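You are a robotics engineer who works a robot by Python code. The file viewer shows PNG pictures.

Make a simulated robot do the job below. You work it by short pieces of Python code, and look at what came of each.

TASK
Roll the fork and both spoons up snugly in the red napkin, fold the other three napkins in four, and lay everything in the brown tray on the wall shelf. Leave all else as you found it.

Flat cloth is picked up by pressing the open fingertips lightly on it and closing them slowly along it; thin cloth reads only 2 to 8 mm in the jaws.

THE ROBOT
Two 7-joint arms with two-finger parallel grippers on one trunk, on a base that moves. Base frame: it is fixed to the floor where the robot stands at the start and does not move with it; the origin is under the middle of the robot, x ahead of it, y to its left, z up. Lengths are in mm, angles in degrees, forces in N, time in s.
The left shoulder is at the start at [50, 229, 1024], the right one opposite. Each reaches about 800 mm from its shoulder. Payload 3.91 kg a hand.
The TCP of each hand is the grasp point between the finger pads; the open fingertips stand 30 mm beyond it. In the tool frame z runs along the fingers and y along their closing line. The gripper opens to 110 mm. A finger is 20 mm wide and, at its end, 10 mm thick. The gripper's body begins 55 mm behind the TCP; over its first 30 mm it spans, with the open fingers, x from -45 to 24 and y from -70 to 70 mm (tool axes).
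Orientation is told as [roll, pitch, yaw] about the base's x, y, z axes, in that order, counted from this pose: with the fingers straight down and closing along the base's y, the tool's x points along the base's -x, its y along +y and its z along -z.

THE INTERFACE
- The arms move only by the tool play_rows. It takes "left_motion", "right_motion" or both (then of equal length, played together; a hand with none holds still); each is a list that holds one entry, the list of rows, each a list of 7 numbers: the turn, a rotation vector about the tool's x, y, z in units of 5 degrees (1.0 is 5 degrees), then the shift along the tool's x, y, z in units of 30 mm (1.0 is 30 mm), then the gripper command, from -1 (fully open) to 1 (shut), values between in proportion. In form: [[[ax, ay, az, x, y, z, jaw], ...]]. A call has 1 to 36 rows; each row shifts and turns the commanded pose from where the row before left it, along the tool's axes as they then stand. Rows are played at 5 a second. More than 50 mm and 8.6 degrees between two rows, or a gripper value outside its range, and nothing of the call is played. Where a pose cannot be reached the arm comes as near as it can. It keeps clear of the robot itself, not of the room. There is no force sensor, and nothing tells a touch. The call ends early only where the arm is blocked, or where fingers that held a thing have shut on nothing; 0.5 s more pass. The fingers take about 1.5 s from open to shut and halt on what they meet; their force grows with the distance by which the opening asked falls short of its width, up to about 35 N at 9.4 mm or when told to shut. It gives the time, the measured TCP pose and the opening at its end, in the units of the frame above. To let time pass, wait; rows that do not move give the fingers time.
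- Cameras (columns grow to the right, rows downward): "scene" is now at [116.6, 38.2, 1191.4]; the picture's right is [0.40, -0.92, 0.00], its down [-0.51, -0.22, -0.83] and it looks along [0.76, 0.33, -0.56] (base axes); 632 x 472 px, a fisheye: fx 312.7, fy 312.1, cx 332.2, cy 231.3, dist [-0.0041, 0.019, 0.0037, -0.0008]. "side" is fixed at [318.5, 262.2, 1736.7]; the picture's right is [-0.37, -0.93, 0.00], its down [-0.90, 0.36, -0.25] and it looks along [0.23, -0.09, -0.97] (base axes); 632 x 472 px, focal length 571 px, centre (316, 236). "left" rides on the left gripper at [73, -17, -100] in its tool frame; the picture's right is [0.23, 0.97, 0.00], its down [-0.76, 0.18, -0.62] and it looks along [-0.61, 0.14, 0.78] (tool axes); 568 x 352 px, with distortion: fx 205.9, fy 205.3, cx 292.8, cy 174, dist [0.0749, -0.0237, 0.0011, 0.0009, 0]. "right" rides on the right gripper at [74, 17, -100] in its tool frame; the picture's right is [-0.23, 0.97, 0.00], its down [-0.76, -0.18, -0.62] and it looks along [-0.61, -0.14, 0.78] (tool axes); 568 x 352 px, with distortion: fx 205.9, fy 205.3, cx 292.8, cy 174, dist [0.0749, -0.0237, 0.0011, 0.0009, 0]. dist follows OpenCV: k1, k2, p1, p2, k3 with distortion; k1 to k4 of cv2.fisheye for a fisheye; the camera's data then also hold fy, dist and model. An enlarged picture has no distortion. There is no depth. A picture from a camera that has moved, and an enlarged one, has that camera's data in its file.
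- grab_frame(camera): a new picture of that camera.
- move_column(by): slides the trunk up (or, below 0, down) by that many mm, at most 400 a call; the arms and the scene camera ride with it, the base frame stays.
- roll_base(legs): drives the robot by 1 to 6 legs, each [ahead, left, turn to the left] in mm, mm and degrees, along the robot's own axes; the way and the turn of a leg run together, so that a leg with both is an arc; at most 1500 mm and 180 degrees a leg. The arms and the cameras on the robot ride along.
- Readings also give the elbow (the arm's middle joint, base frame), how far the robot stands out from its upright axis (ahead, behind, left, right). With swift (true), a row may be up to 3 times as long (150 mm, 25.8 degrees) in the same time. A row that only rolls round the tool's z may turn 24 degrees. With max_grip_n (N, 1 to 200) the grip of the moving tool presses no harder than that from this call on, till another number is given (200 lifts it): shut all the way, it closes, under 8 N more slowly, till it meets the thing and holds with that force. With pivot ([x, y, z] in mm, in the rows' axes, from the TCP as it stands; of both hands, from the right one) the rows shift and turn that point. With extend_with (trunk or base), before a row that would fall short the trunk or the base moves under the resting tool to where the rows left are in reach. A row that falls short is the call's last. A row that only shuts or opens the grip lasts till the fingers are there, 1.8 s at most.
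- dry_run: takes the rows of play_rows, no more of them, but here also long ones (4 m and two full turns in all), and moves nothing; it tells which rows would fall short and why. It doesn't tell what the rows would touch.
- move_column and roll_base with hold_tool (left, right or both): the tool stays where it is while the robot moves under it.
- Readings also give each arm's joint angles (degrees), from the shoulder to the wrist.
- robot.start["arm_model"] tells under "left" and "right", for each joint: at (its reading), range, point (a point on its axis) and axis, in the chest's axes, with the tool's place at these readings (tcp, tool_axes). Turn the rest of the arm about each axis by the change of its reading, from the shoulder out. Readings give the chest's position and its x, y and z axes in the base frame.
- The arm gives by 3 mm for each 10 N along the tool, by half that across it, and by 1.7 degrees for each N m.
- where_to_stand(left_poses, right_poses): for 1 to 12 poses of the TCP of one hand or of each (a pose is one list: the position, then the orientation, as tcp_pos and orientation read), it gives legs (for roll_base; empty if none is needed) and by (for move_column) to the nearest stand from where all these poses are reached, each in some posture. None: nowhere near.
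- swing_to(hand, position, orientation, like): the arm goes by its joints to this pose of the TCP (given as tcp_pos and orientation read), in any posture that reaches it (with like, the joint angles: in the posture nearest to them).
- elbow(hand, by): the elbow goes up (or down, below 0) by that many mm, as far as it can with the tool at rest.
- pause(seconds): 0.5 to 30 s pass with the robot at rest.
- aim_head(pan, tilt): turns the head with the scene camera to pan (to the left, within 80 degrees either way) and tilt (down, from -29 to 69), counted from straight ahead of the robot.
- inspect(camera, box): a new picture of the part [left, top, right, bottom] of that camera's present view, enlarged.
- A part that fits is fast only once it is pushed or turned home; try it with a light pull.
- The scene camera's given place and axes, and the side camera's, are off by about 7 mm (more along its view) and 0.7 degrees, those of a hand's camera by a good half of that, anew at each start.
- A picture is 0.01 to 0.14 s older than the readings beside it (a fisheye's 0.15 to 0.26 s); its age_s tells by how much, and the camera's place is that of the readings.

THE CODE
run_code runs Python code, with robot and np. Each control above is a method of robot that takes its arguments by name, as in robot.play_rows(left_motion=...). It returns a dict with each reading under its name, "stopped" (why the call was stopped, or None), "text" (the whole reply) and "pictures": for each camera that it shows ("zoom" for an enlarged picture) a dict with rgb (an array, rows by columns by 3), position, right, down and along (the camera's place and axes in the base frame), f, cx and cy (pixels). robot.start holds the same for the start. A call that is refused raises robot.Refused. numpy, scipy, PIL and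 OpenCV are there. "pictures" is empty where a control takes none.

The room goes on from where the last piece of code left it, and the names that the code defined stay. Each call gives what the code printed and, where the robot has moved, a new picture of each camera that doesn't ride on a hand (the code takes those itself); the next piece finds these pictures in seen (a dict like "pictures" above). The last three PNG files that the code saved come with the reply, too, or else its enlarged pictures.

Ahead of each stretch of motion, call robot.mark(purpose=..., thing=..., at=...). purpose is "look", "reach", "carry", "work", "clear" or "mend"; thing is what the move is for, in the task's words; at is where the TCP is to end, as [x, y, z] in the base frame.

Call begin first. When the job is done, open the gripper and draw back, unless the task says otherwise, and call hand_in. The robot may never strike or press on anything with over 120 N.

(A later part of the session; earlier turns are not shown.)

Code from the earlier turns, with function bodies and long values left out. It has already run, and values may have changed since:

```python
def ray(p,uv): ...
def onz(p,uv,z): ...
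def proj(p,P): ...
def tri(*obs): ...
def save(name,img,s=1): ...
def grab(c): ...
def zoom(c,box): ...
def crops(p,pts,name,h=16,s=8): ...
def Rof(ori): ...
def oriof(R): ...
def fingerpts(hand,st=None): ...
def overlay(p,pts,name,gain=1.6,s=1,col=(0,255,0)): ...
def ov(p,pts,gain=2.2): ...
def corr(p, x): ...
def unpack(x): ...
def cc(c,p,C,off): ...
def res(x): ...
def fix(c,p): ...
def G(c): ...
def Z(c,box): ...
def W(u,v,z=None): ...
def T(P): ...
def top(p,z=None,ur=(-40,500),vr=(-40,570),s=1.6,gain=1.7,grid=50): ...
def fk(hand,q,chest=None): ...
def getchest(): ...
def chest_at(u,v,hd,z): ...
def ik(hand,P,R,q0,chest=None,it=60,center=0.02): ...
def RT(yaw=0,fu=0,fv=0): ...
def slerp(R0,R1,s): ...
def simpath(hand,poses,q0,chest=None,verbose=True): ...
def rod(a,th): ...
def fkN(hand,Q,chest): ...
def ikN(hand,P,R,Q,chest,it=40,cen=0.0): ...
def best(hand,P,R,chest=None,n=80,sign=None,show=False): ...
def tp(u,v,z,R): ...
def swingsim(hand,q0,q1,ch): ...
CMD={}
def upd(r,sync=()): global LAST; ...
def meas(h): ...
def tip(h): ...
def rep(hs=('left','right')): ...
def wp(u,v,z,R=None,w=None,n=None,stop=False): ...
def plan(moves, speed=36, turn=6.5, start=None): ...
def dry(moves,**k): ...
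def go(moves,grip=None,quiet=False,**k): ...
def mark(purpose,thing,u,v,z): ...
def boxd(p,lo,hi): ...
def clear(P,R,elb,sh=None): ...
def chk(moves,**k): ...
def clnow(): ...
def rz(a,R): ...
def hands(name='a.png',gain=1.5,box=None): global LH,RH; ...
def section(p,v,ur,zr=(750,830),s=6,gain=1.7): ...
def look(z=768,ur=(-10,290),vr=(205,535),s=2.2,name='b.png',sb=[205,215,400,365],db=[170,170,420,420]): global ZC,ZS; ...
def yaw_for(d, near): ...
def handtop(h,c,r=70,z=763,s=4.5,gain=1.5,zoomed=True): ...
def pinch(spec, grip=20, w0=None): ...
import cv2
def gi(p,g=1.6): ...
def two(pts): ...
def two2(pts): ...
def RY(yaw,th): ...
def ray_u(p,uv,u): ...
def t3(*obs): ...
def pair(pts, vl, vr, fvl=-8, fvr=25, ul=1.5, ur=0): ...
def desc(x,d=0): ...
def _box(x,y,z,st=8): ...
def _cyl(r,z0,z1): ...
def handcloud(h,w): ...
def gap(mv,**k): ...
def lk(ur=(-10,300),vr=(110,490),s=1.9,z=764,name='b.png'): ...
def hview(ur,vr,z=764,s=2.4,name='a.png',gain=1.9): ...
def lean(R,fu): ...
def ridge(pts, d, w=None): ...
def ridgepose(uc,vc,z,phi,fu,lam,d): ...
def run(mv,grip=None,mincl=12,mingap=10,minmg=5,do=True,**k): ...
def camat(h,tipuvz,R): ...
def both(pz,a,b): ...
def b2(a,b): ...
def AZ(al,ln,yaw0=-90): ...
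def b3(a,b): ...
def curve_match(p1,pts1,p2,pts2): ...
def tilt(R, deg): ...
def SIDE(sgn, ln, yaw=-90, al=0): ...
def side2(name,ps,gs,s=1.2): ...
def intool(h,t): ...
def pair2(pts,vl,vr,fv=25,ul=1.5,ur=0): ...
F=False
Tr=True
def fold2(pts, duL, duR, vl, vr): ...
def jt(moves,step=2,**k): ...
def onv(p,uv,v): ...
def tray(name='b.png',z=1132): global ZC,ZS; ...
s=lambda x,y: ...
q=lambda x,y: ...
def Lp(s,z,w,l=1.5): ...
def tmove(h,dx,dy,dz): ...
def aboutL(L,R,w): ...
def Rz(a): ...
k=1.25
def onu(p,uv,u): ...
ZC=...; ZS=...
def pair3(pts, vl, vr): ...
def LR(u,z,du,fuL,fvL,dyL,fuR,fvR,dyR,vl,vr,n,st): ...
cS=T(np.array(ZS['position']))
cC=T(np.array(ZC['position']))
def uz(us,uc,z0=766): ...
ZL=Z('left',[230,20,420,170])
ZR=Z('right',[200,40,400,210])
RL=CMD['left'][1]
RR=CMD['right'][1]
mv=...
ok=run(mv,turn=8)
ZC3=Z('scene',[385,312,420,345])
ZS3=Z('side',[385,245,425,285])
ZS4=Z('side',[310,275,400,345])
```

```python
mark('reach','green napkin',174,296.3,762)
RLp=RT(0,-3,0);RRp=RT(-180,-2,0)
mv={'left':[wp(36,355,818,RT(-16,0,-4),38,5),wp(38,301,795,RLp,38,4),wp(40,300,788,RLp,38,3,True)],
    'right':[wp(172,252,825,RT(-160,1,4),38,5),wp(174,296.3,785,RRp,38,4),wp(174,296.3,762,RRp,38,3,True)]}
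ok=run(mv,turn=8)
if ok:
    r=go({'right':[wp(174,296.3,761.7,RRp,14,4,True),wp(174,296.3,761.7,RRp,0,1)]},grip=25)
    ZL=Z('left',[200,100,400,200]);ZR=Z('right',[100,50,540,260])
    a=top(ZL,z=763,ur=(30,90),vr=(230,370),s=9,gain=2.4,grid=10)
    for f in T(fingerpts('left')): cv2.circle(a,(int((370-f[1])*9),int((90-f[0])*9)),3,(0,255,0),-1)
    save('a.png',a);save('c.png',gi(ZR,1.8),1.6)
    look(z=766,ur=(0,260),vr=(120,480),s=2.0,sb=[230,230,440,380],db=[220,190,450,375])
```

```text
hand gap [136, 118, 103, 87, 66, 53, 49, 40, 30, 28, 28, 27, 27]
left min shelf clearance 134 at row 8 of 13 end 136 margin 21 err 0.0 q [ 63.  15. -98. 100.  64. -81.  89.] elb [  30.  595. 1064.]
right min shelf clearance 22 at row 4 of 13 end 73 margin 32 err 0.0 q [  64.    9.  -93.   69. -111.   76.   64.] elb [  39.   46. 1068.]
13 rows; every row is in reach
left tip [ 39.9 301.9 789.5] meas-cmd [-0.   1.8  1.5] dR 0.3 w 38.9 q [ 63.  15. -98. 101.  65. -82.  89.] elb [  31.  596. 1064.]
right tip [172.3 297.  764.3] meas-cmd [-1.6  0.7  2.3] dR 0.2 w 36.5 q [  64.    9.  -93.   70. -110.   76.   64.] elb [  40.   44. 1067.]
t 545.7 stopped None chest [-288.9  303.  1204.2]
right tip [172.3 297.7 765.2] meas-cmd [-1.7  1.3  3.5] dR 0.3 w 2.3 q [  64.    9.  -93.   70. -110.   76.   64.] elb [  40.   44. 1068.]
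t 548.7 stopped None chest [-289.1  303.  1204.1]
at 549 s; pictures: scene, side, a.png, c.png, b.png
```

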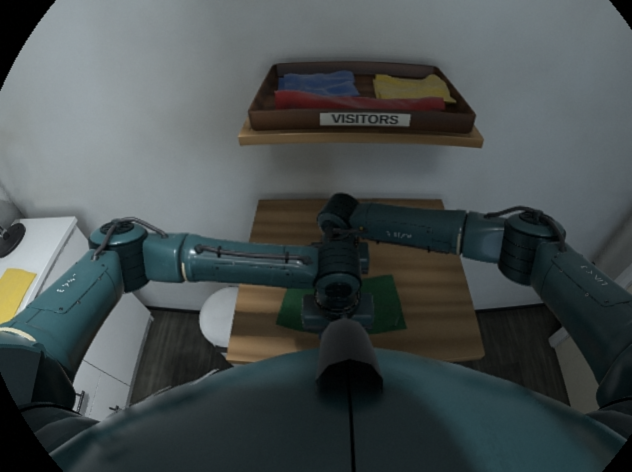

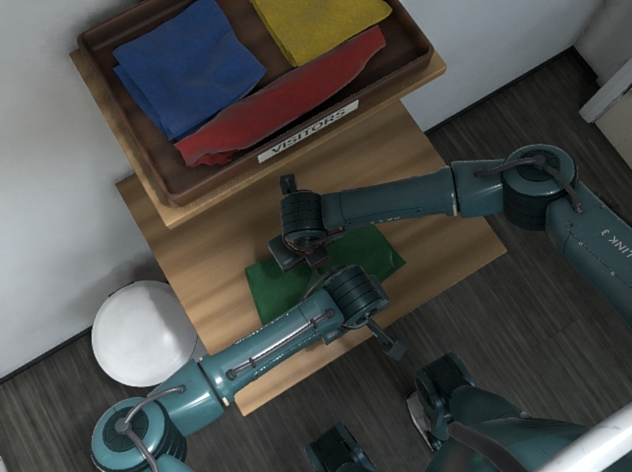

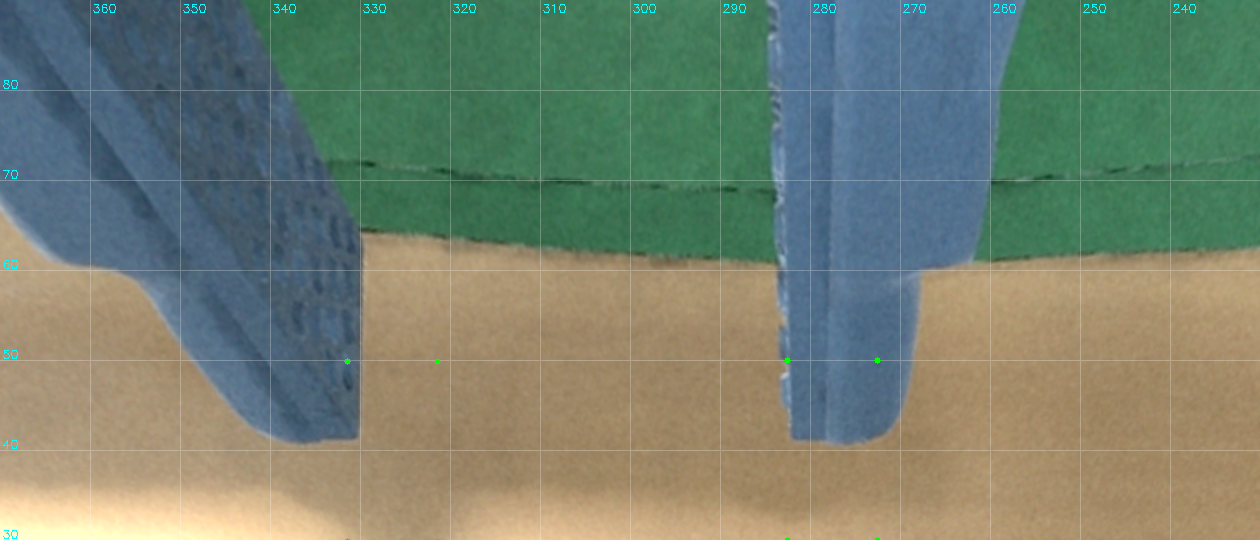

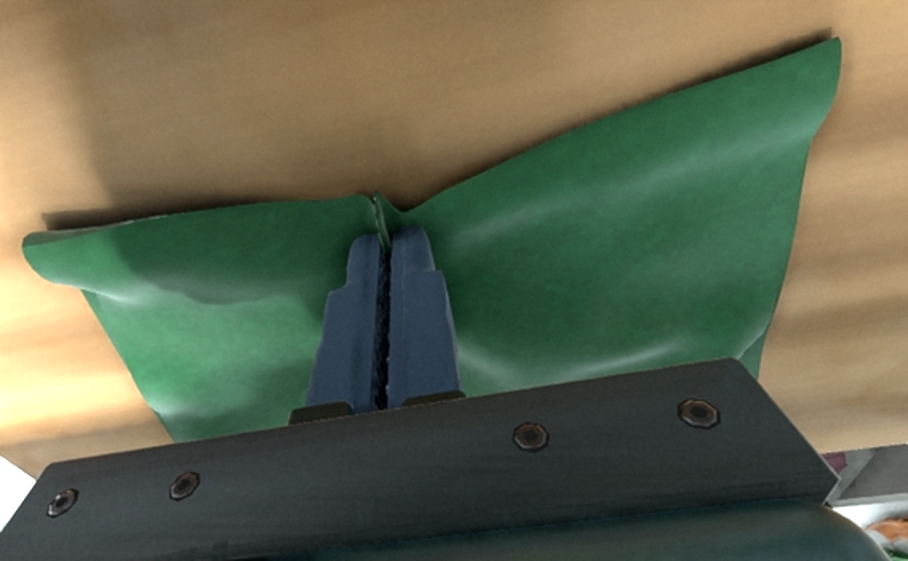

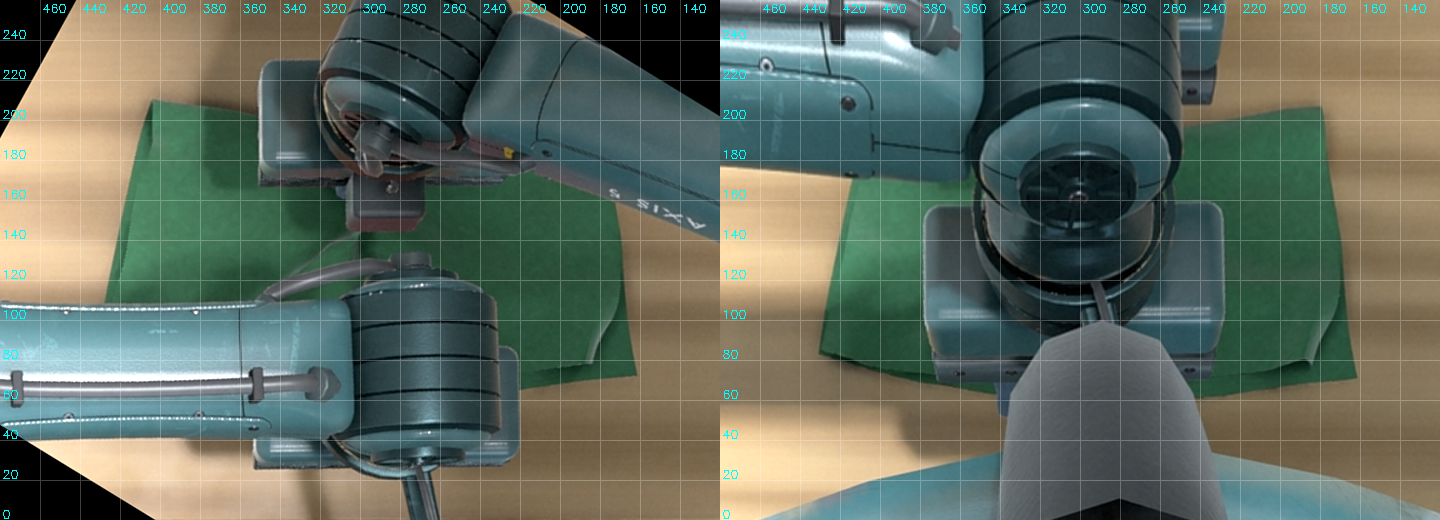

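```python
mark('reach','green napkin',58.5,301.5,760)
RLp=RT(-3,-2.5,0);RRp=RT(-180,-7,0)
mv={'left':[wp(58.5,301.3,770,RLp,38,3),wp(58.5,301.3,760.2,RLp,38,2,True)],
    'right':[wp(174,296.3,766,RRp,0,3),wp(174,296.3,766.5,RRp,0,2,True)]}
ok=run(mv,mingap=8)
if ok:
    ZL=Z('left',[200,100,400,200])
    a=top(ZL,z=763,ur=(40,100),vr=(230,370),s=9,gain=2.4,grid=10)
    for f in T(fingerpts('left')): cv2.circle(a,(int((370-f[1])*9),int((100-f[0])*9)),3,(0,255,0),-1)
    save('a.png',a);save('b.png',gi(ZL,2.6),2)
```

```text
hand gap [28, 27, 27, 27, 26]
left min shelf clearance 132 at row 1 of 5 end 139 margin 35 err 0.0 q [ 62.  14. -99.  94.  63. -77.  82.] elb [  28.  589. 1057.]
right min shelf clearance 65 at row 2 of 5 end 65 margin 30 err 0.0 q [  64.    7.  -91.   64. -105.   79.   59.] elb [  41.   56. 1069.]
5 rows; every row is in reach
left tip [ 59.1 302.9 762.5] meas-cmd [0.7 1.4 2.3] dR 0.6 w 37.7 q [ 62.  14. -99.  94.  63. -78.  82.] elb [  27.  589. 1056.]
right tip [172.  296.9 767.8] meas-cmd [-1.8  0.5  1.3] dR 0.3 w 2.3 q [  64.    8.  -91.   65. -106.   79.   59.] elb [  41.   54. 1068.]
t 550.4 stopped None chest [-288.9  303.  1204.1]
at 550 s; pictures: scene, side, a.png, b.png
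```

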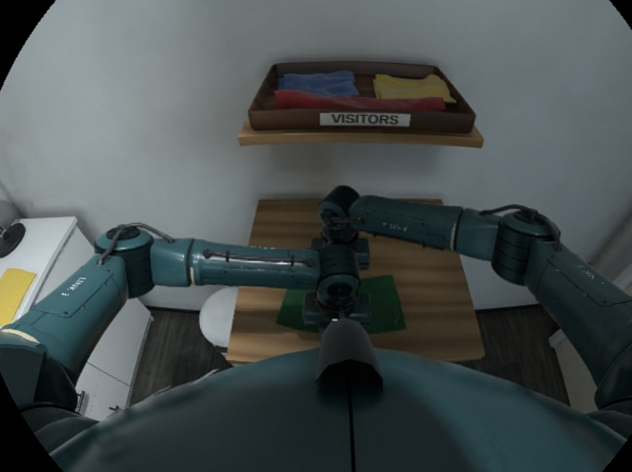

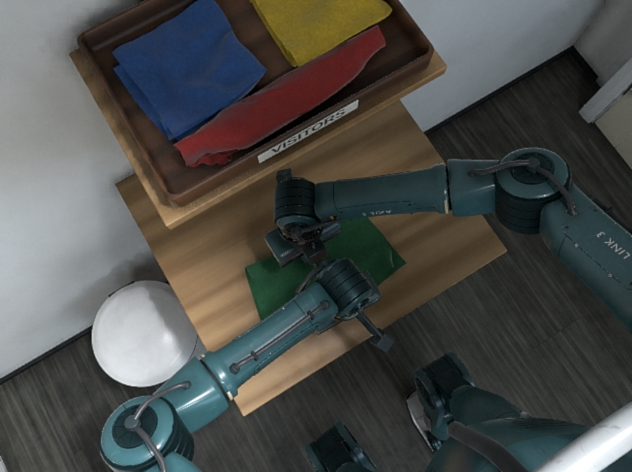

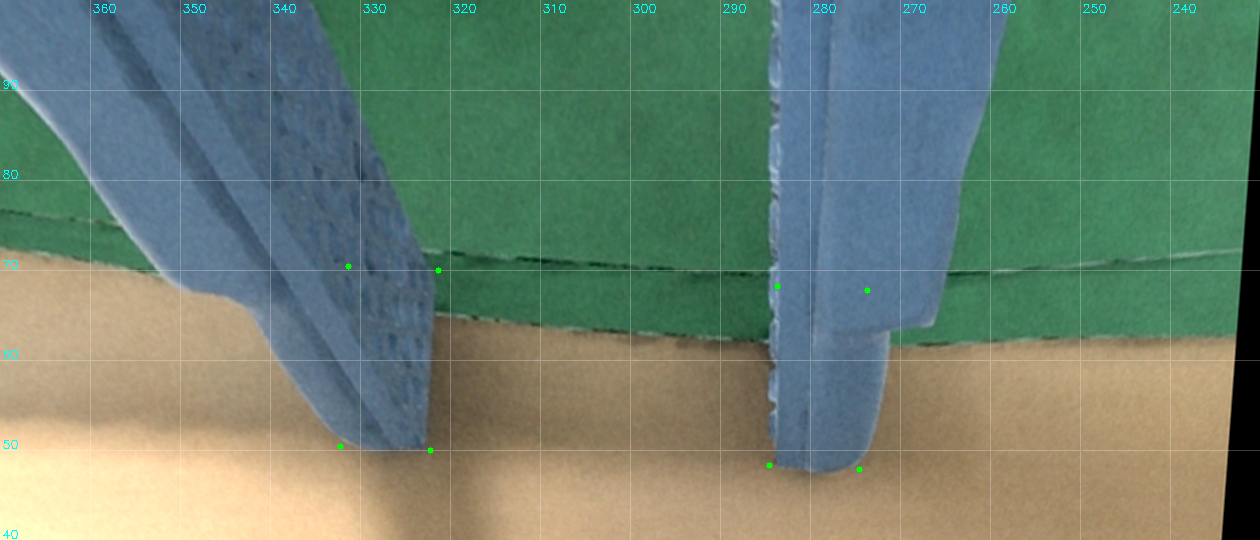

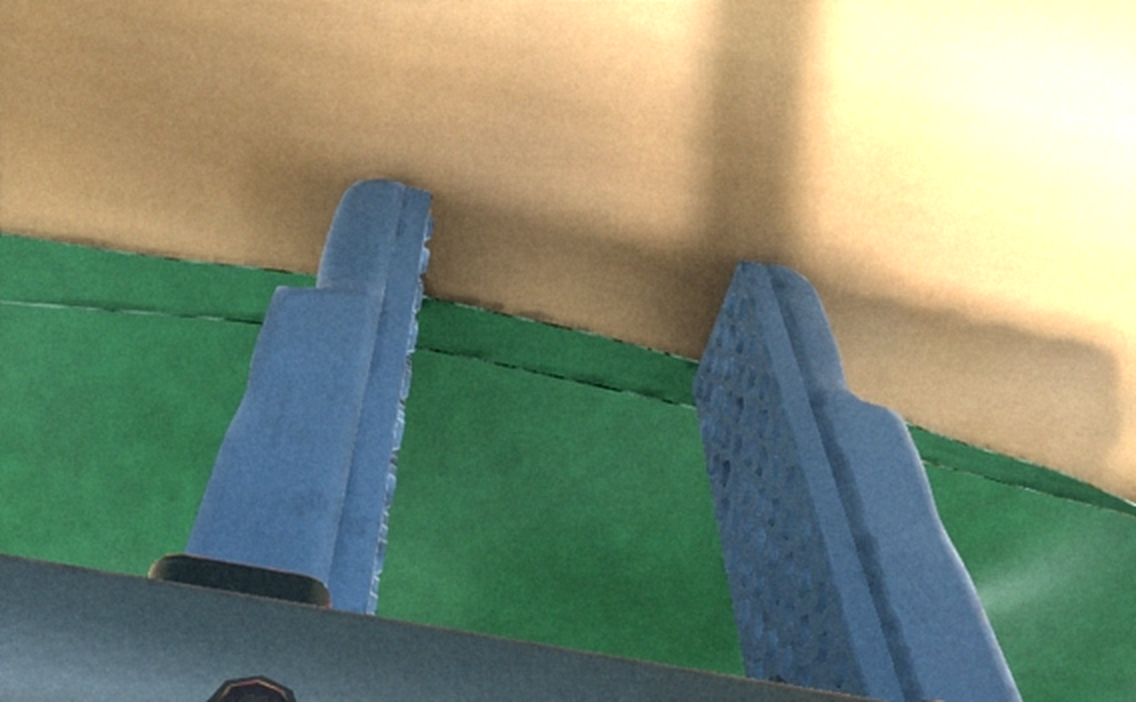

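```python
RLp=RT(-5,-2.5,0)
r=go({'left':[wp(58.8,301.3,764,RLp,38,1),wp(60.3,301.3,764,RLp,38,1),wp(60.3,301.3,760,RLp,38,2,True),wp(60.5,301.3,759.7,RLp,14,5,True),wp(60.5,301.3,759.7,RLp,0,1)]},grip=25)
ZL=Z('left',[170,80,430,220]);ZR=Z('right',[100,50,540,260])
side2('a.png',[ZL,ZR],[2.4,1.7],1.25)
look(z=766,ur=(0,260),vr=(120,480),s=2.0,sb=[230,230,440,380],db=[220,190,450,375])
```

```text
left tip [ 61.4 302.6 762.9] meas-cmd [0.9 1.1 3.2] dR 0.3 w 1.4 q [  63.   14. -100.   94.   64.  -77.   80.] elb [  30.  589. 1061.]
t 554.5 stopped None chest [-288.9  302.9 1204.5]
a.png offsets [   0  568 1136] scale 1.25
at 555 s; pictures: scene, side, a.png, b.png
```

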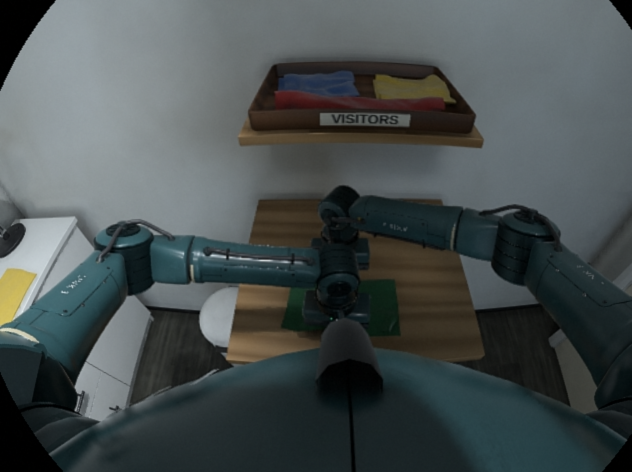

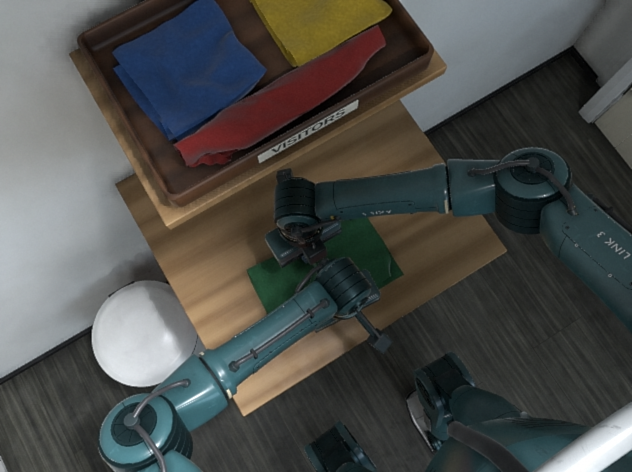

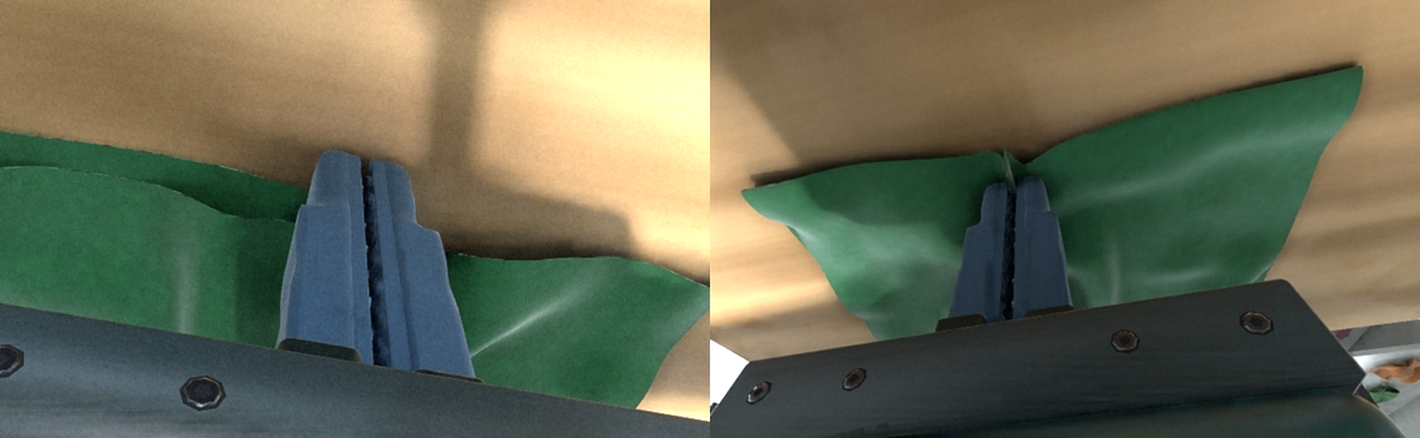

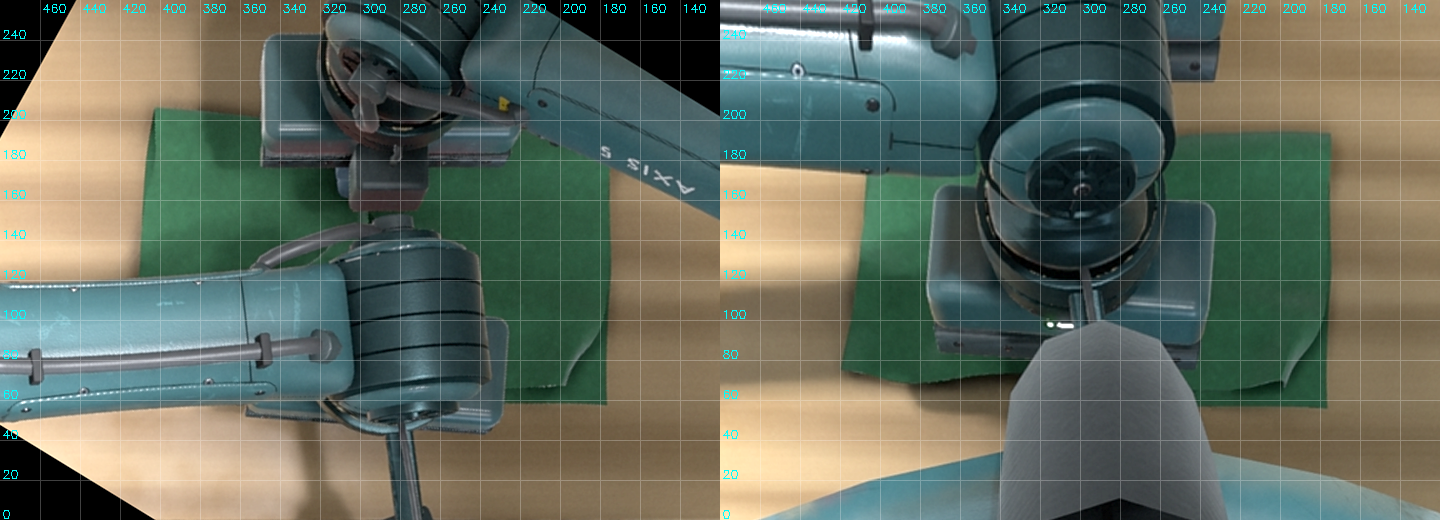

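```python
mark('work','green napkin',143,286,905)
D=113.0
mv=ridge([(116,299,792,-2.5,1,3.5,3,F),(103,298,850,-3,9,4,4,F),(88,294,905,-12,12,5,4,Tr)],D)
ok=run(mv,mingap=8)
if ok:
    ZL=Z('left',[200,40,400,220]);ZR=Z('right',[200,40,400,220])
    side2('a.png',[ZL,ZR],[2.0,1.6],1.25)
    ZS=Z('side',[280,230,400,340])
    save('b.png',gi(ZS,1.8),1.2)
```

```text
hand gap [27, 29, 31, 32, 33, 33, 33, 33, 34, 35, 36]
left min shelf clearance 138 at row 0 of 11 end 148 margin 19 err 0.0 q [ 77.  16. -98. 125.  57. -93.  98.] elb [  55.  597. 1131.]
right min shelf clearance 26 at row 5 of 11 end 32 margin 27 err 0.0 q [  75.   20.  -88.  101. -111.   88.   93.] elb [  50.  -15. 1130.]
11 rows; every row is in reach
left tip [ 34.  307.4 905.9] meas-cmd [1.4 1.5 1.6] dR 0.5 w 1.4 q [ 75.  16. -97. 125.  56. -94.  97.] elb [  54.  599. 1126.]
right tip [142.2 282.7 906.7] meas-cmd [-2.1  0.4  1.7] dR 0.2 w 2.0 q [  74.   21.  -86.  102. -112.   89.   93.] elb [  49.  -16. 1125.]
t 557.1 stopped None chest [-288.7  303.1 1205. ]
a.png offsets [   0  568 1136] scale 1.25
at 558 s; pictures: scene, side, a.png, b.png
```

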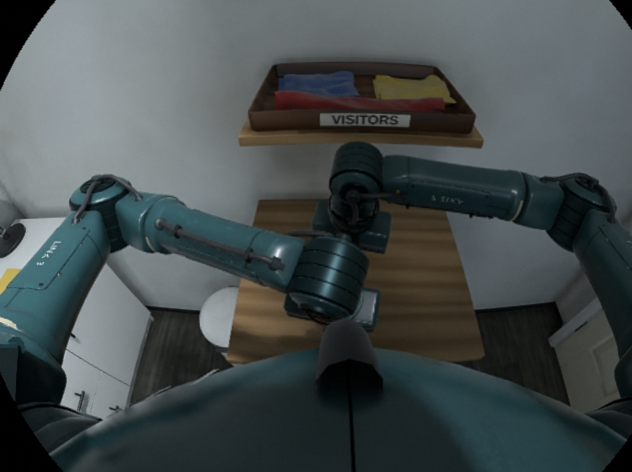

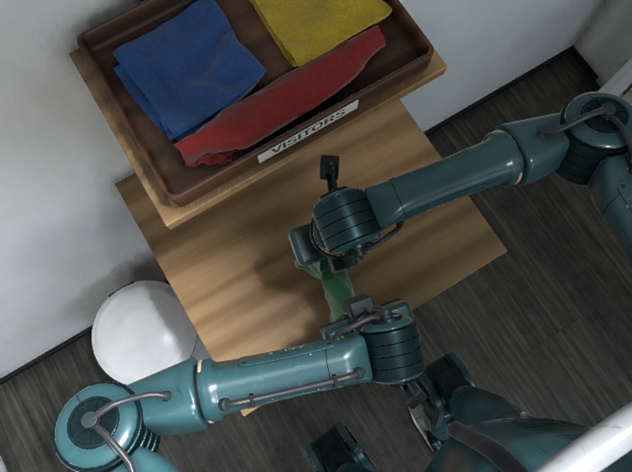

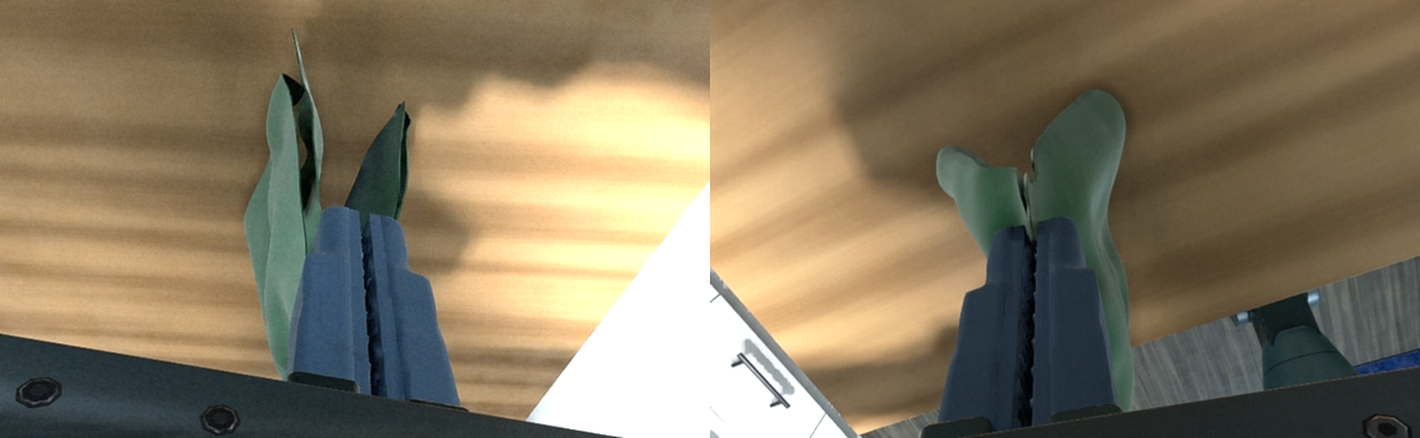

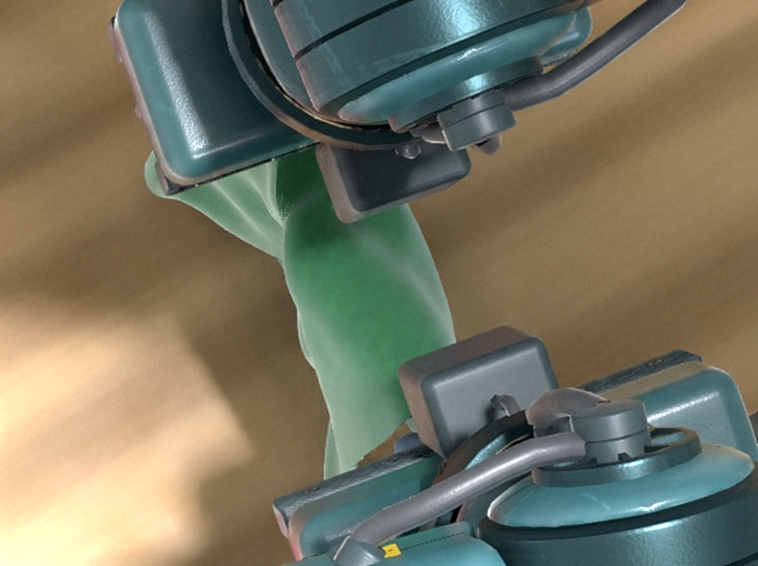

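```python
ZC=Z('scene',[355,50,485,140]);ZS=Z('side',[230,0,460,150])
side2('a.png',[ZC,ZS],[1.8,1.5],1.15)
save('b.png',top(ZS,z=1132,ur=(215,440),vr=(75,300),s=3.2,gain=1.6,grid=20))
```

```text
a.png offsets [   0  632 1264] scale 1.15
at 560 s; pictures: a.png, b.png
```

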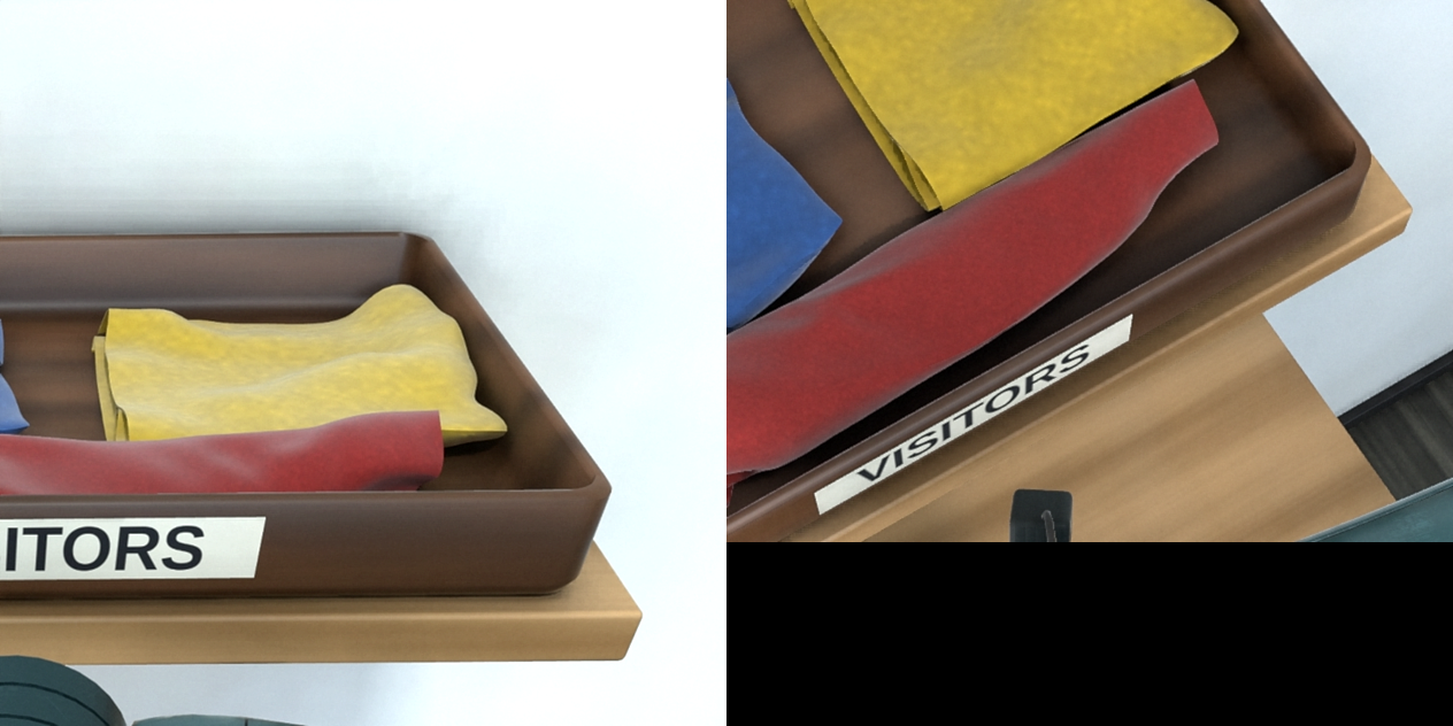

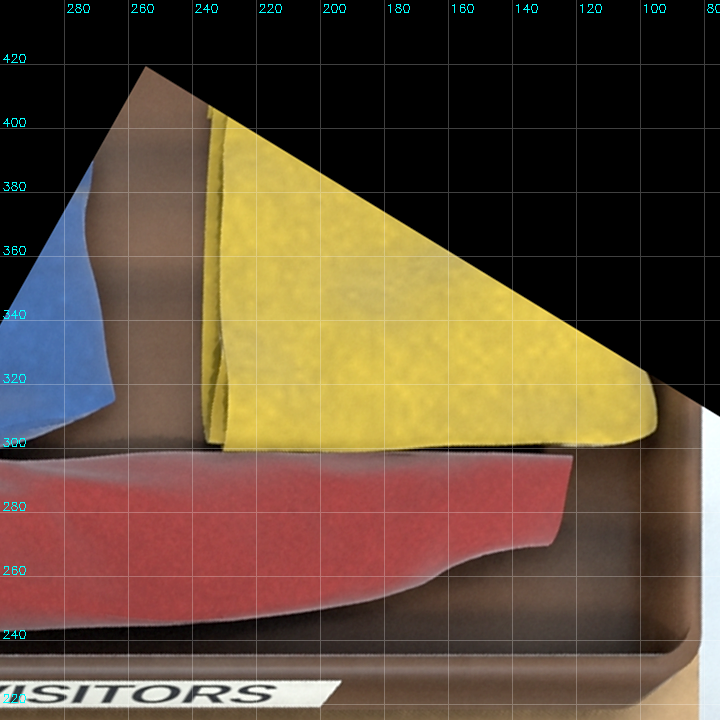

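```python
mark('carry','green napkin',360,154,1305)
mv=ridge([(76,286,950,-34,15,5,4,F),(76,272,1010,-52,17,5,3,F),(88,250,1150,-68,24,5,4,F),(130,228,1285,-78,38,5,5,F),(255,214,1320,-87,52,5,4,F),(360,210,1305,-90,57,5,4,Tr)],D)
ok=run(mv,mingap=8)
if not ok: jt(mv)
else:
    ZL=Z('left',[130,0,470,260]);ZR=Z('right',[130,0,470,260])
    side2('a.png',[ZL,ZR],[1.8,1.6],1.25)
    ZC=Z('scene',[310,0,480,140]);ZS=Z('side',[160,0,430,200])
    side2('b.png',[ZC,ZS],[1.8,1.5],1)
```

```text
hand gap [35, 34, 35, 35, 35, 34, 36, 37, 37, 36, 36, 36, 36, 36, 36, 36, 35, 35, 36, 35, 35, 35, 35, 35]
left min shelf clearance 132 at row 23 of 24 end 132 margin 12 err 0.0 q [117.   5. -89.  67.  65. -73. -26.] elb [  37.  541. 1346.]
right min shelf clearance 21 at row 2 of 24 end 133 margin 8 err 0.0 q [ 105.   33.  -71.   86. -120.   78.  139.] elb [  20.  -80. 1283.]
24 rows; every row is in reach
left tip [ 361.6  267.  1305.4] meas-cmd [1.7 0.4 1.2] dR 0.2 w 1.4 q [115.   5. -86.  66.  63. -74. -28.] elb [  41.  538. 1339.]
right tip [ 361.   154.1 1305.1] meas-cmd [0.1 0.6 0.2] dR 0.2 w 2.3 q [ 109.   34.  -76.   86. -117.   75.  140.] elb [  15.  -82. 1296.]
t 564.8 stopped None chest [-288.7  303.1 1204.9]
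a.png offsets [   0  568 1136] scale 1.25
b.png offsets [   0  632 1264] scale 1
at 566 s; pictures: scene, side, a.png, b.png
```

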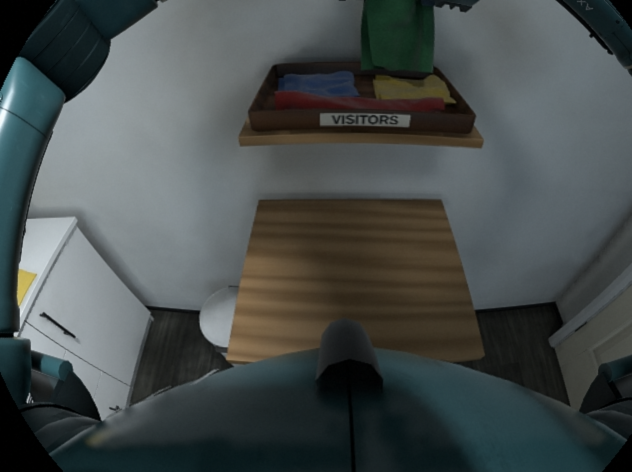

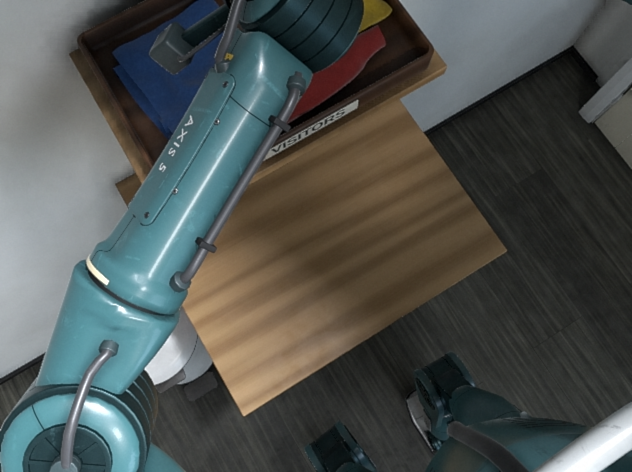

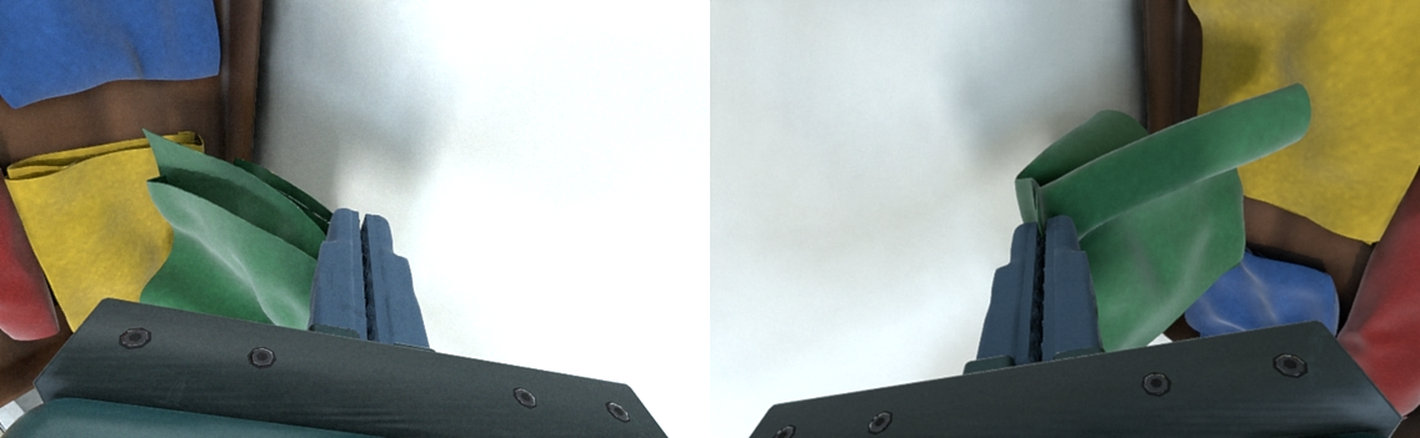

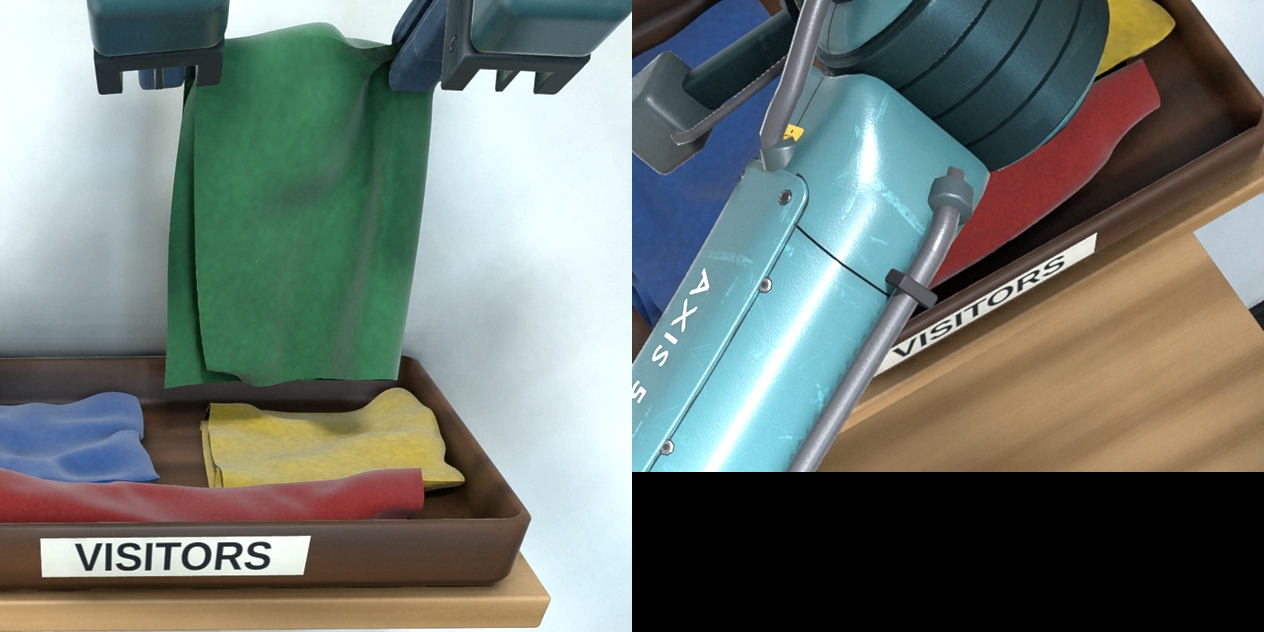

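```python
tl=np.array(tip('left'));tr=np.array(tip('right'))
a=t3((ZC,(165,388)),(ZL,(143/k,128/k)));print('near inner left',a,np.linalg.norm(a[0]-tl).round())
a=t3((ZC,(204,370)),(ZL,(147/k,181/k)));print('near outer left',a,np.linalg.norm(a[0]-tl).round())
a=t3((ZC,(398,379)),(ZR,((1303-710)/k,86/k)));print('near right',a,np.linalg.norm(a[0]-tr).round())
for v in (245,255,265): a=onv(ZL,(237/k,160/k),v);print('far left',a,np.linalg.norm(a-tl).round())
for v in (135,145,155): a=onv(ZR,((1112-710)/k,110/k),v);print('far right',a,np.linalg.norm(a-tr).round())
print('yellow far left',t3((ZC,(210,404)),(ZL,(204/k,137/k))))
ZL2=Z('left',[170,50,290,150]);ZR2=Z('right',[280,30,450,160])
side2('a.png',[ZL2,ZR2],[2.4,2.0],1.25)
```

```text
near inner left (array([ 356.3,  259.7, 1169.7]), array([1.7, 1.7])) 136.0
near outer left (array([ 345.3,  239.2, 1183.1]), array([2.7, 2.7])) 127.0
near right (array([ 336. ,  136.2, 1178.2]), array([1.4, 1.4])) 131.0
far left [ 394.2  245.  1201.5] 111.0
far left [ 379.7  255.  1216.4] 92.0
far left [ 365.3  265.  1231.4] 74.0
far right [ 402.   135.  1228.3] 89.0
far right [ 425.5  145.  1209.2] 116.0
far right [ 448.9  155.  1190.1] 145.0
yellow far left (array([ 424.9,  226.1, 1135.2]), array([0.6, 0.6]))
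a.png offsets [   0  568 1136] scale 1.25
at 566 s; pictures: a.png
```

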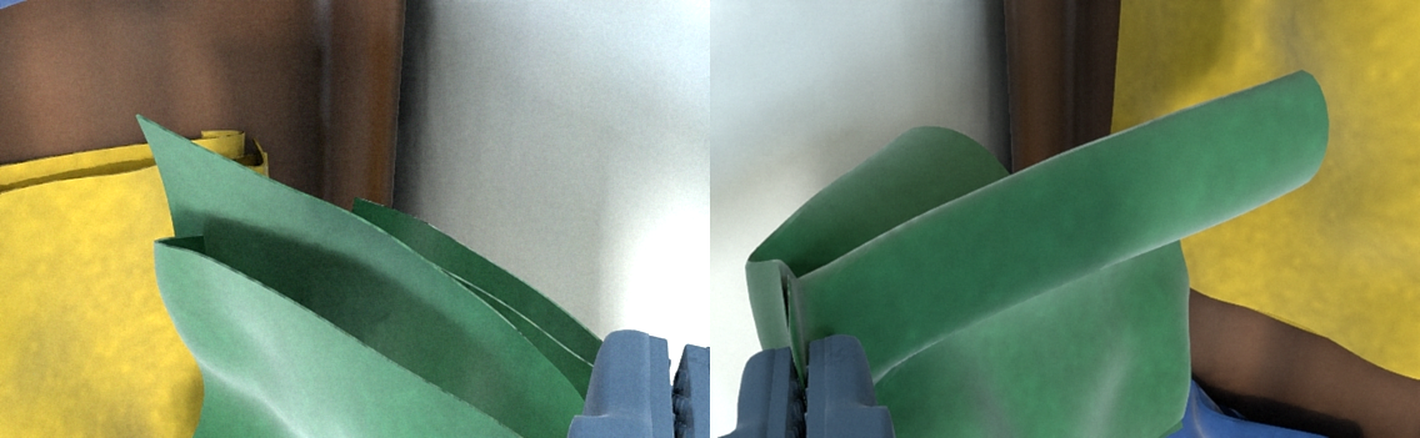

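```python
mark('carry','green napkin',445,154,1279)
mv=ridge([(385,210,1285,-90,59,5,2,F),(444,210,1279,-90,63,5,4,Tr)],D)
ok=run(mv,mingap=8)
if ok:
    ZL=Z('left',[130,0,470,260]);ZR=Z('right',[130,0,470,260])
    side2('a.png',[ZL,ZR],[1.8,1.6],1.25)
    ZC=Z('scene',[330,0,460,120])
    save('b.png',gi(ZC,1.8),1.2)
```

```text
hand gap [35, 35, 35, 35, 35, 35]
left min shelf clearance 95 at row 5 of 6 end 95 margin 21 err 0.0 q [109.  -2. -89.  48.  56. -60. -33.] elb [  52.  502. 1307.]
right min shelf clearance 95 at row 5 of 6 end 95 margin 31 err 0.0 q [ 103.   28.  -79.   71. -125.   61.  136.] elb [  38.  -51. 1274.]
6 rows; every row is in reach
left tip [ 445.4  267.2 1278.8] meas-cmd [1.4 0.6 0.6] dR 0.4 w 1.4 q [109.  -2. -89.  47.  57. -60. -34.] elb [  52.  500. 1307.]
right tip [ 444.5  154.4 1279.5] meas-cmd [-0.5  0.9  0.6] dR 0.3 w 2.3 q [ 104.   28.  -80.   70. -124.   60.  136.] elb [  37.  -51. 1277.]
t 567.3 stopped None chest [-288.8  303.  1204.3]
a.png offsets [   0  568 1136] scale 1.25
at 568 s; pictures: scene, side, a.png, b.png
```

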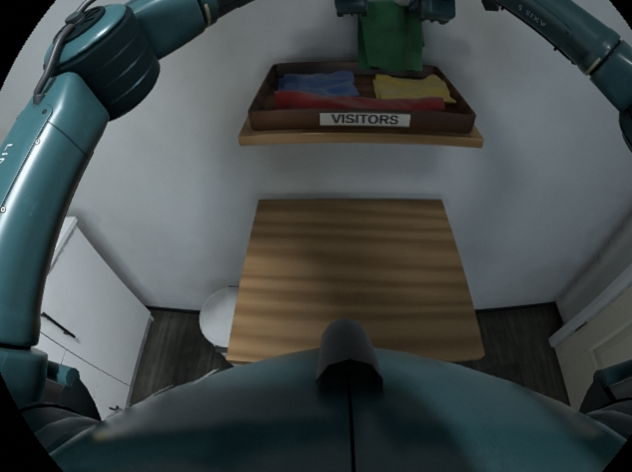

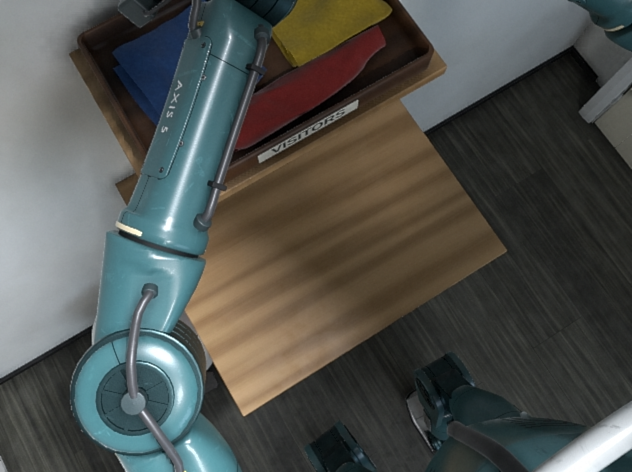

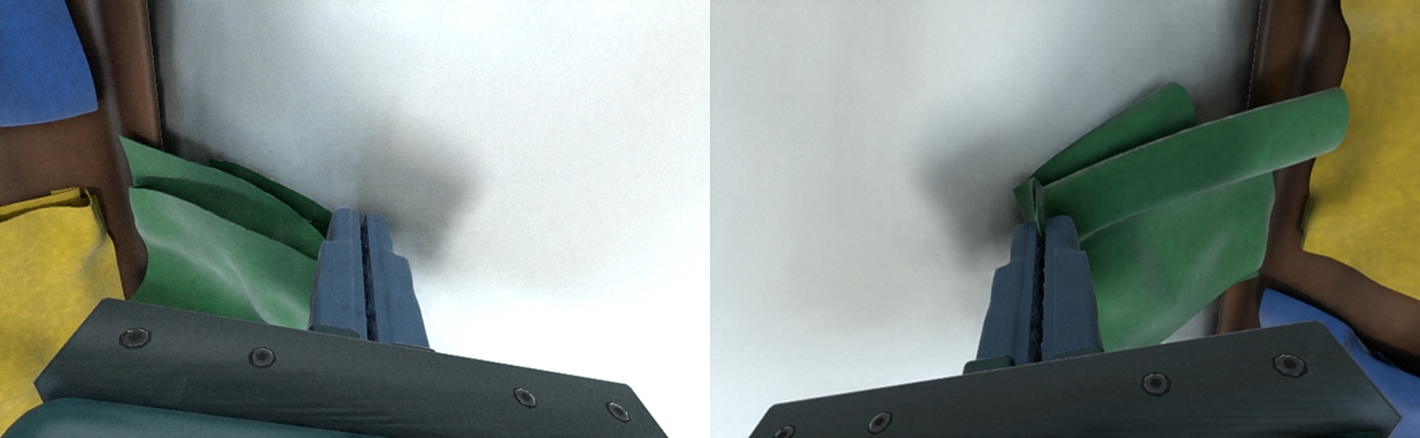

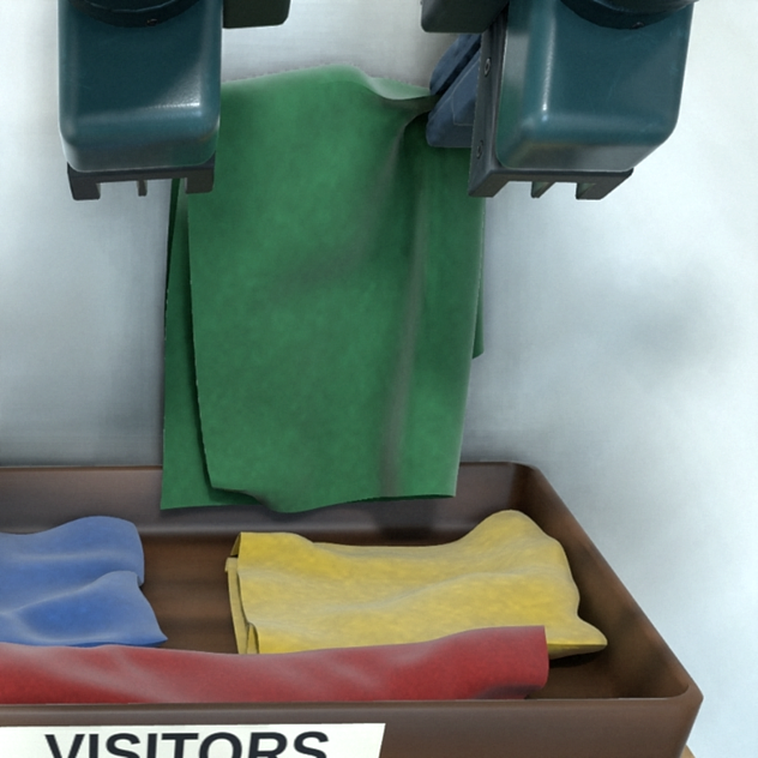

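```python
tl=np.array(tip('left'));tr=np.array(tip('right'))
a=t3((ZC,(482/1.2,353/1.2)),(ZR,((1168-710)/k,83/k)));print('far right',a,np.linalg.norm(a[0]-tr).round())
a=t3((ZC,(456/1.2,495/1.2)),(ZR,((1340-710)/k,88/k)));print('near right',a,np.linalg.norm(a[0]-tr).round())
a=t3((ZC,(161/1.2,508/1.2)),(ZL,(119/k,137/k)));print('near inner left',a,np.linalg.norm(a[0]-tl).round())
for u in (455,460,464): a=onu(ZL,(209/k,160/k),u);print('far left',a,np.linalg.norm(a-tl).round())
ZL2=Z('left',[170,50,290,150]);ZR2=Z('right',[280,20,450,150])
side2('a.png',[ZL2,ZR2],[2.4,2.2],1.25)
save('b.png',gi(Z('scene',[400,5,440,55]),2.0))
```

```text
far right (array([ 466.6,  123.1, 1193.2]), array([0.6, 0.6])) 94.0
near right (array([ 416.7,  134.1, 1152.3]), array([1.2, 1.2])) 132.0
near inner left (array([ 438.8,  258.8, 1142.9]), array([2.2, 2.2])) 136.0
far left [ 455.  258. 1188.] 92.0
far left [ 460.  255. 1184.] 97.0
far left [ 464.  252. 1180.] 102.0
a.png offsets [   0  568 1136] scale 1.25
at 568 s; pictures: a.png, b.png
```

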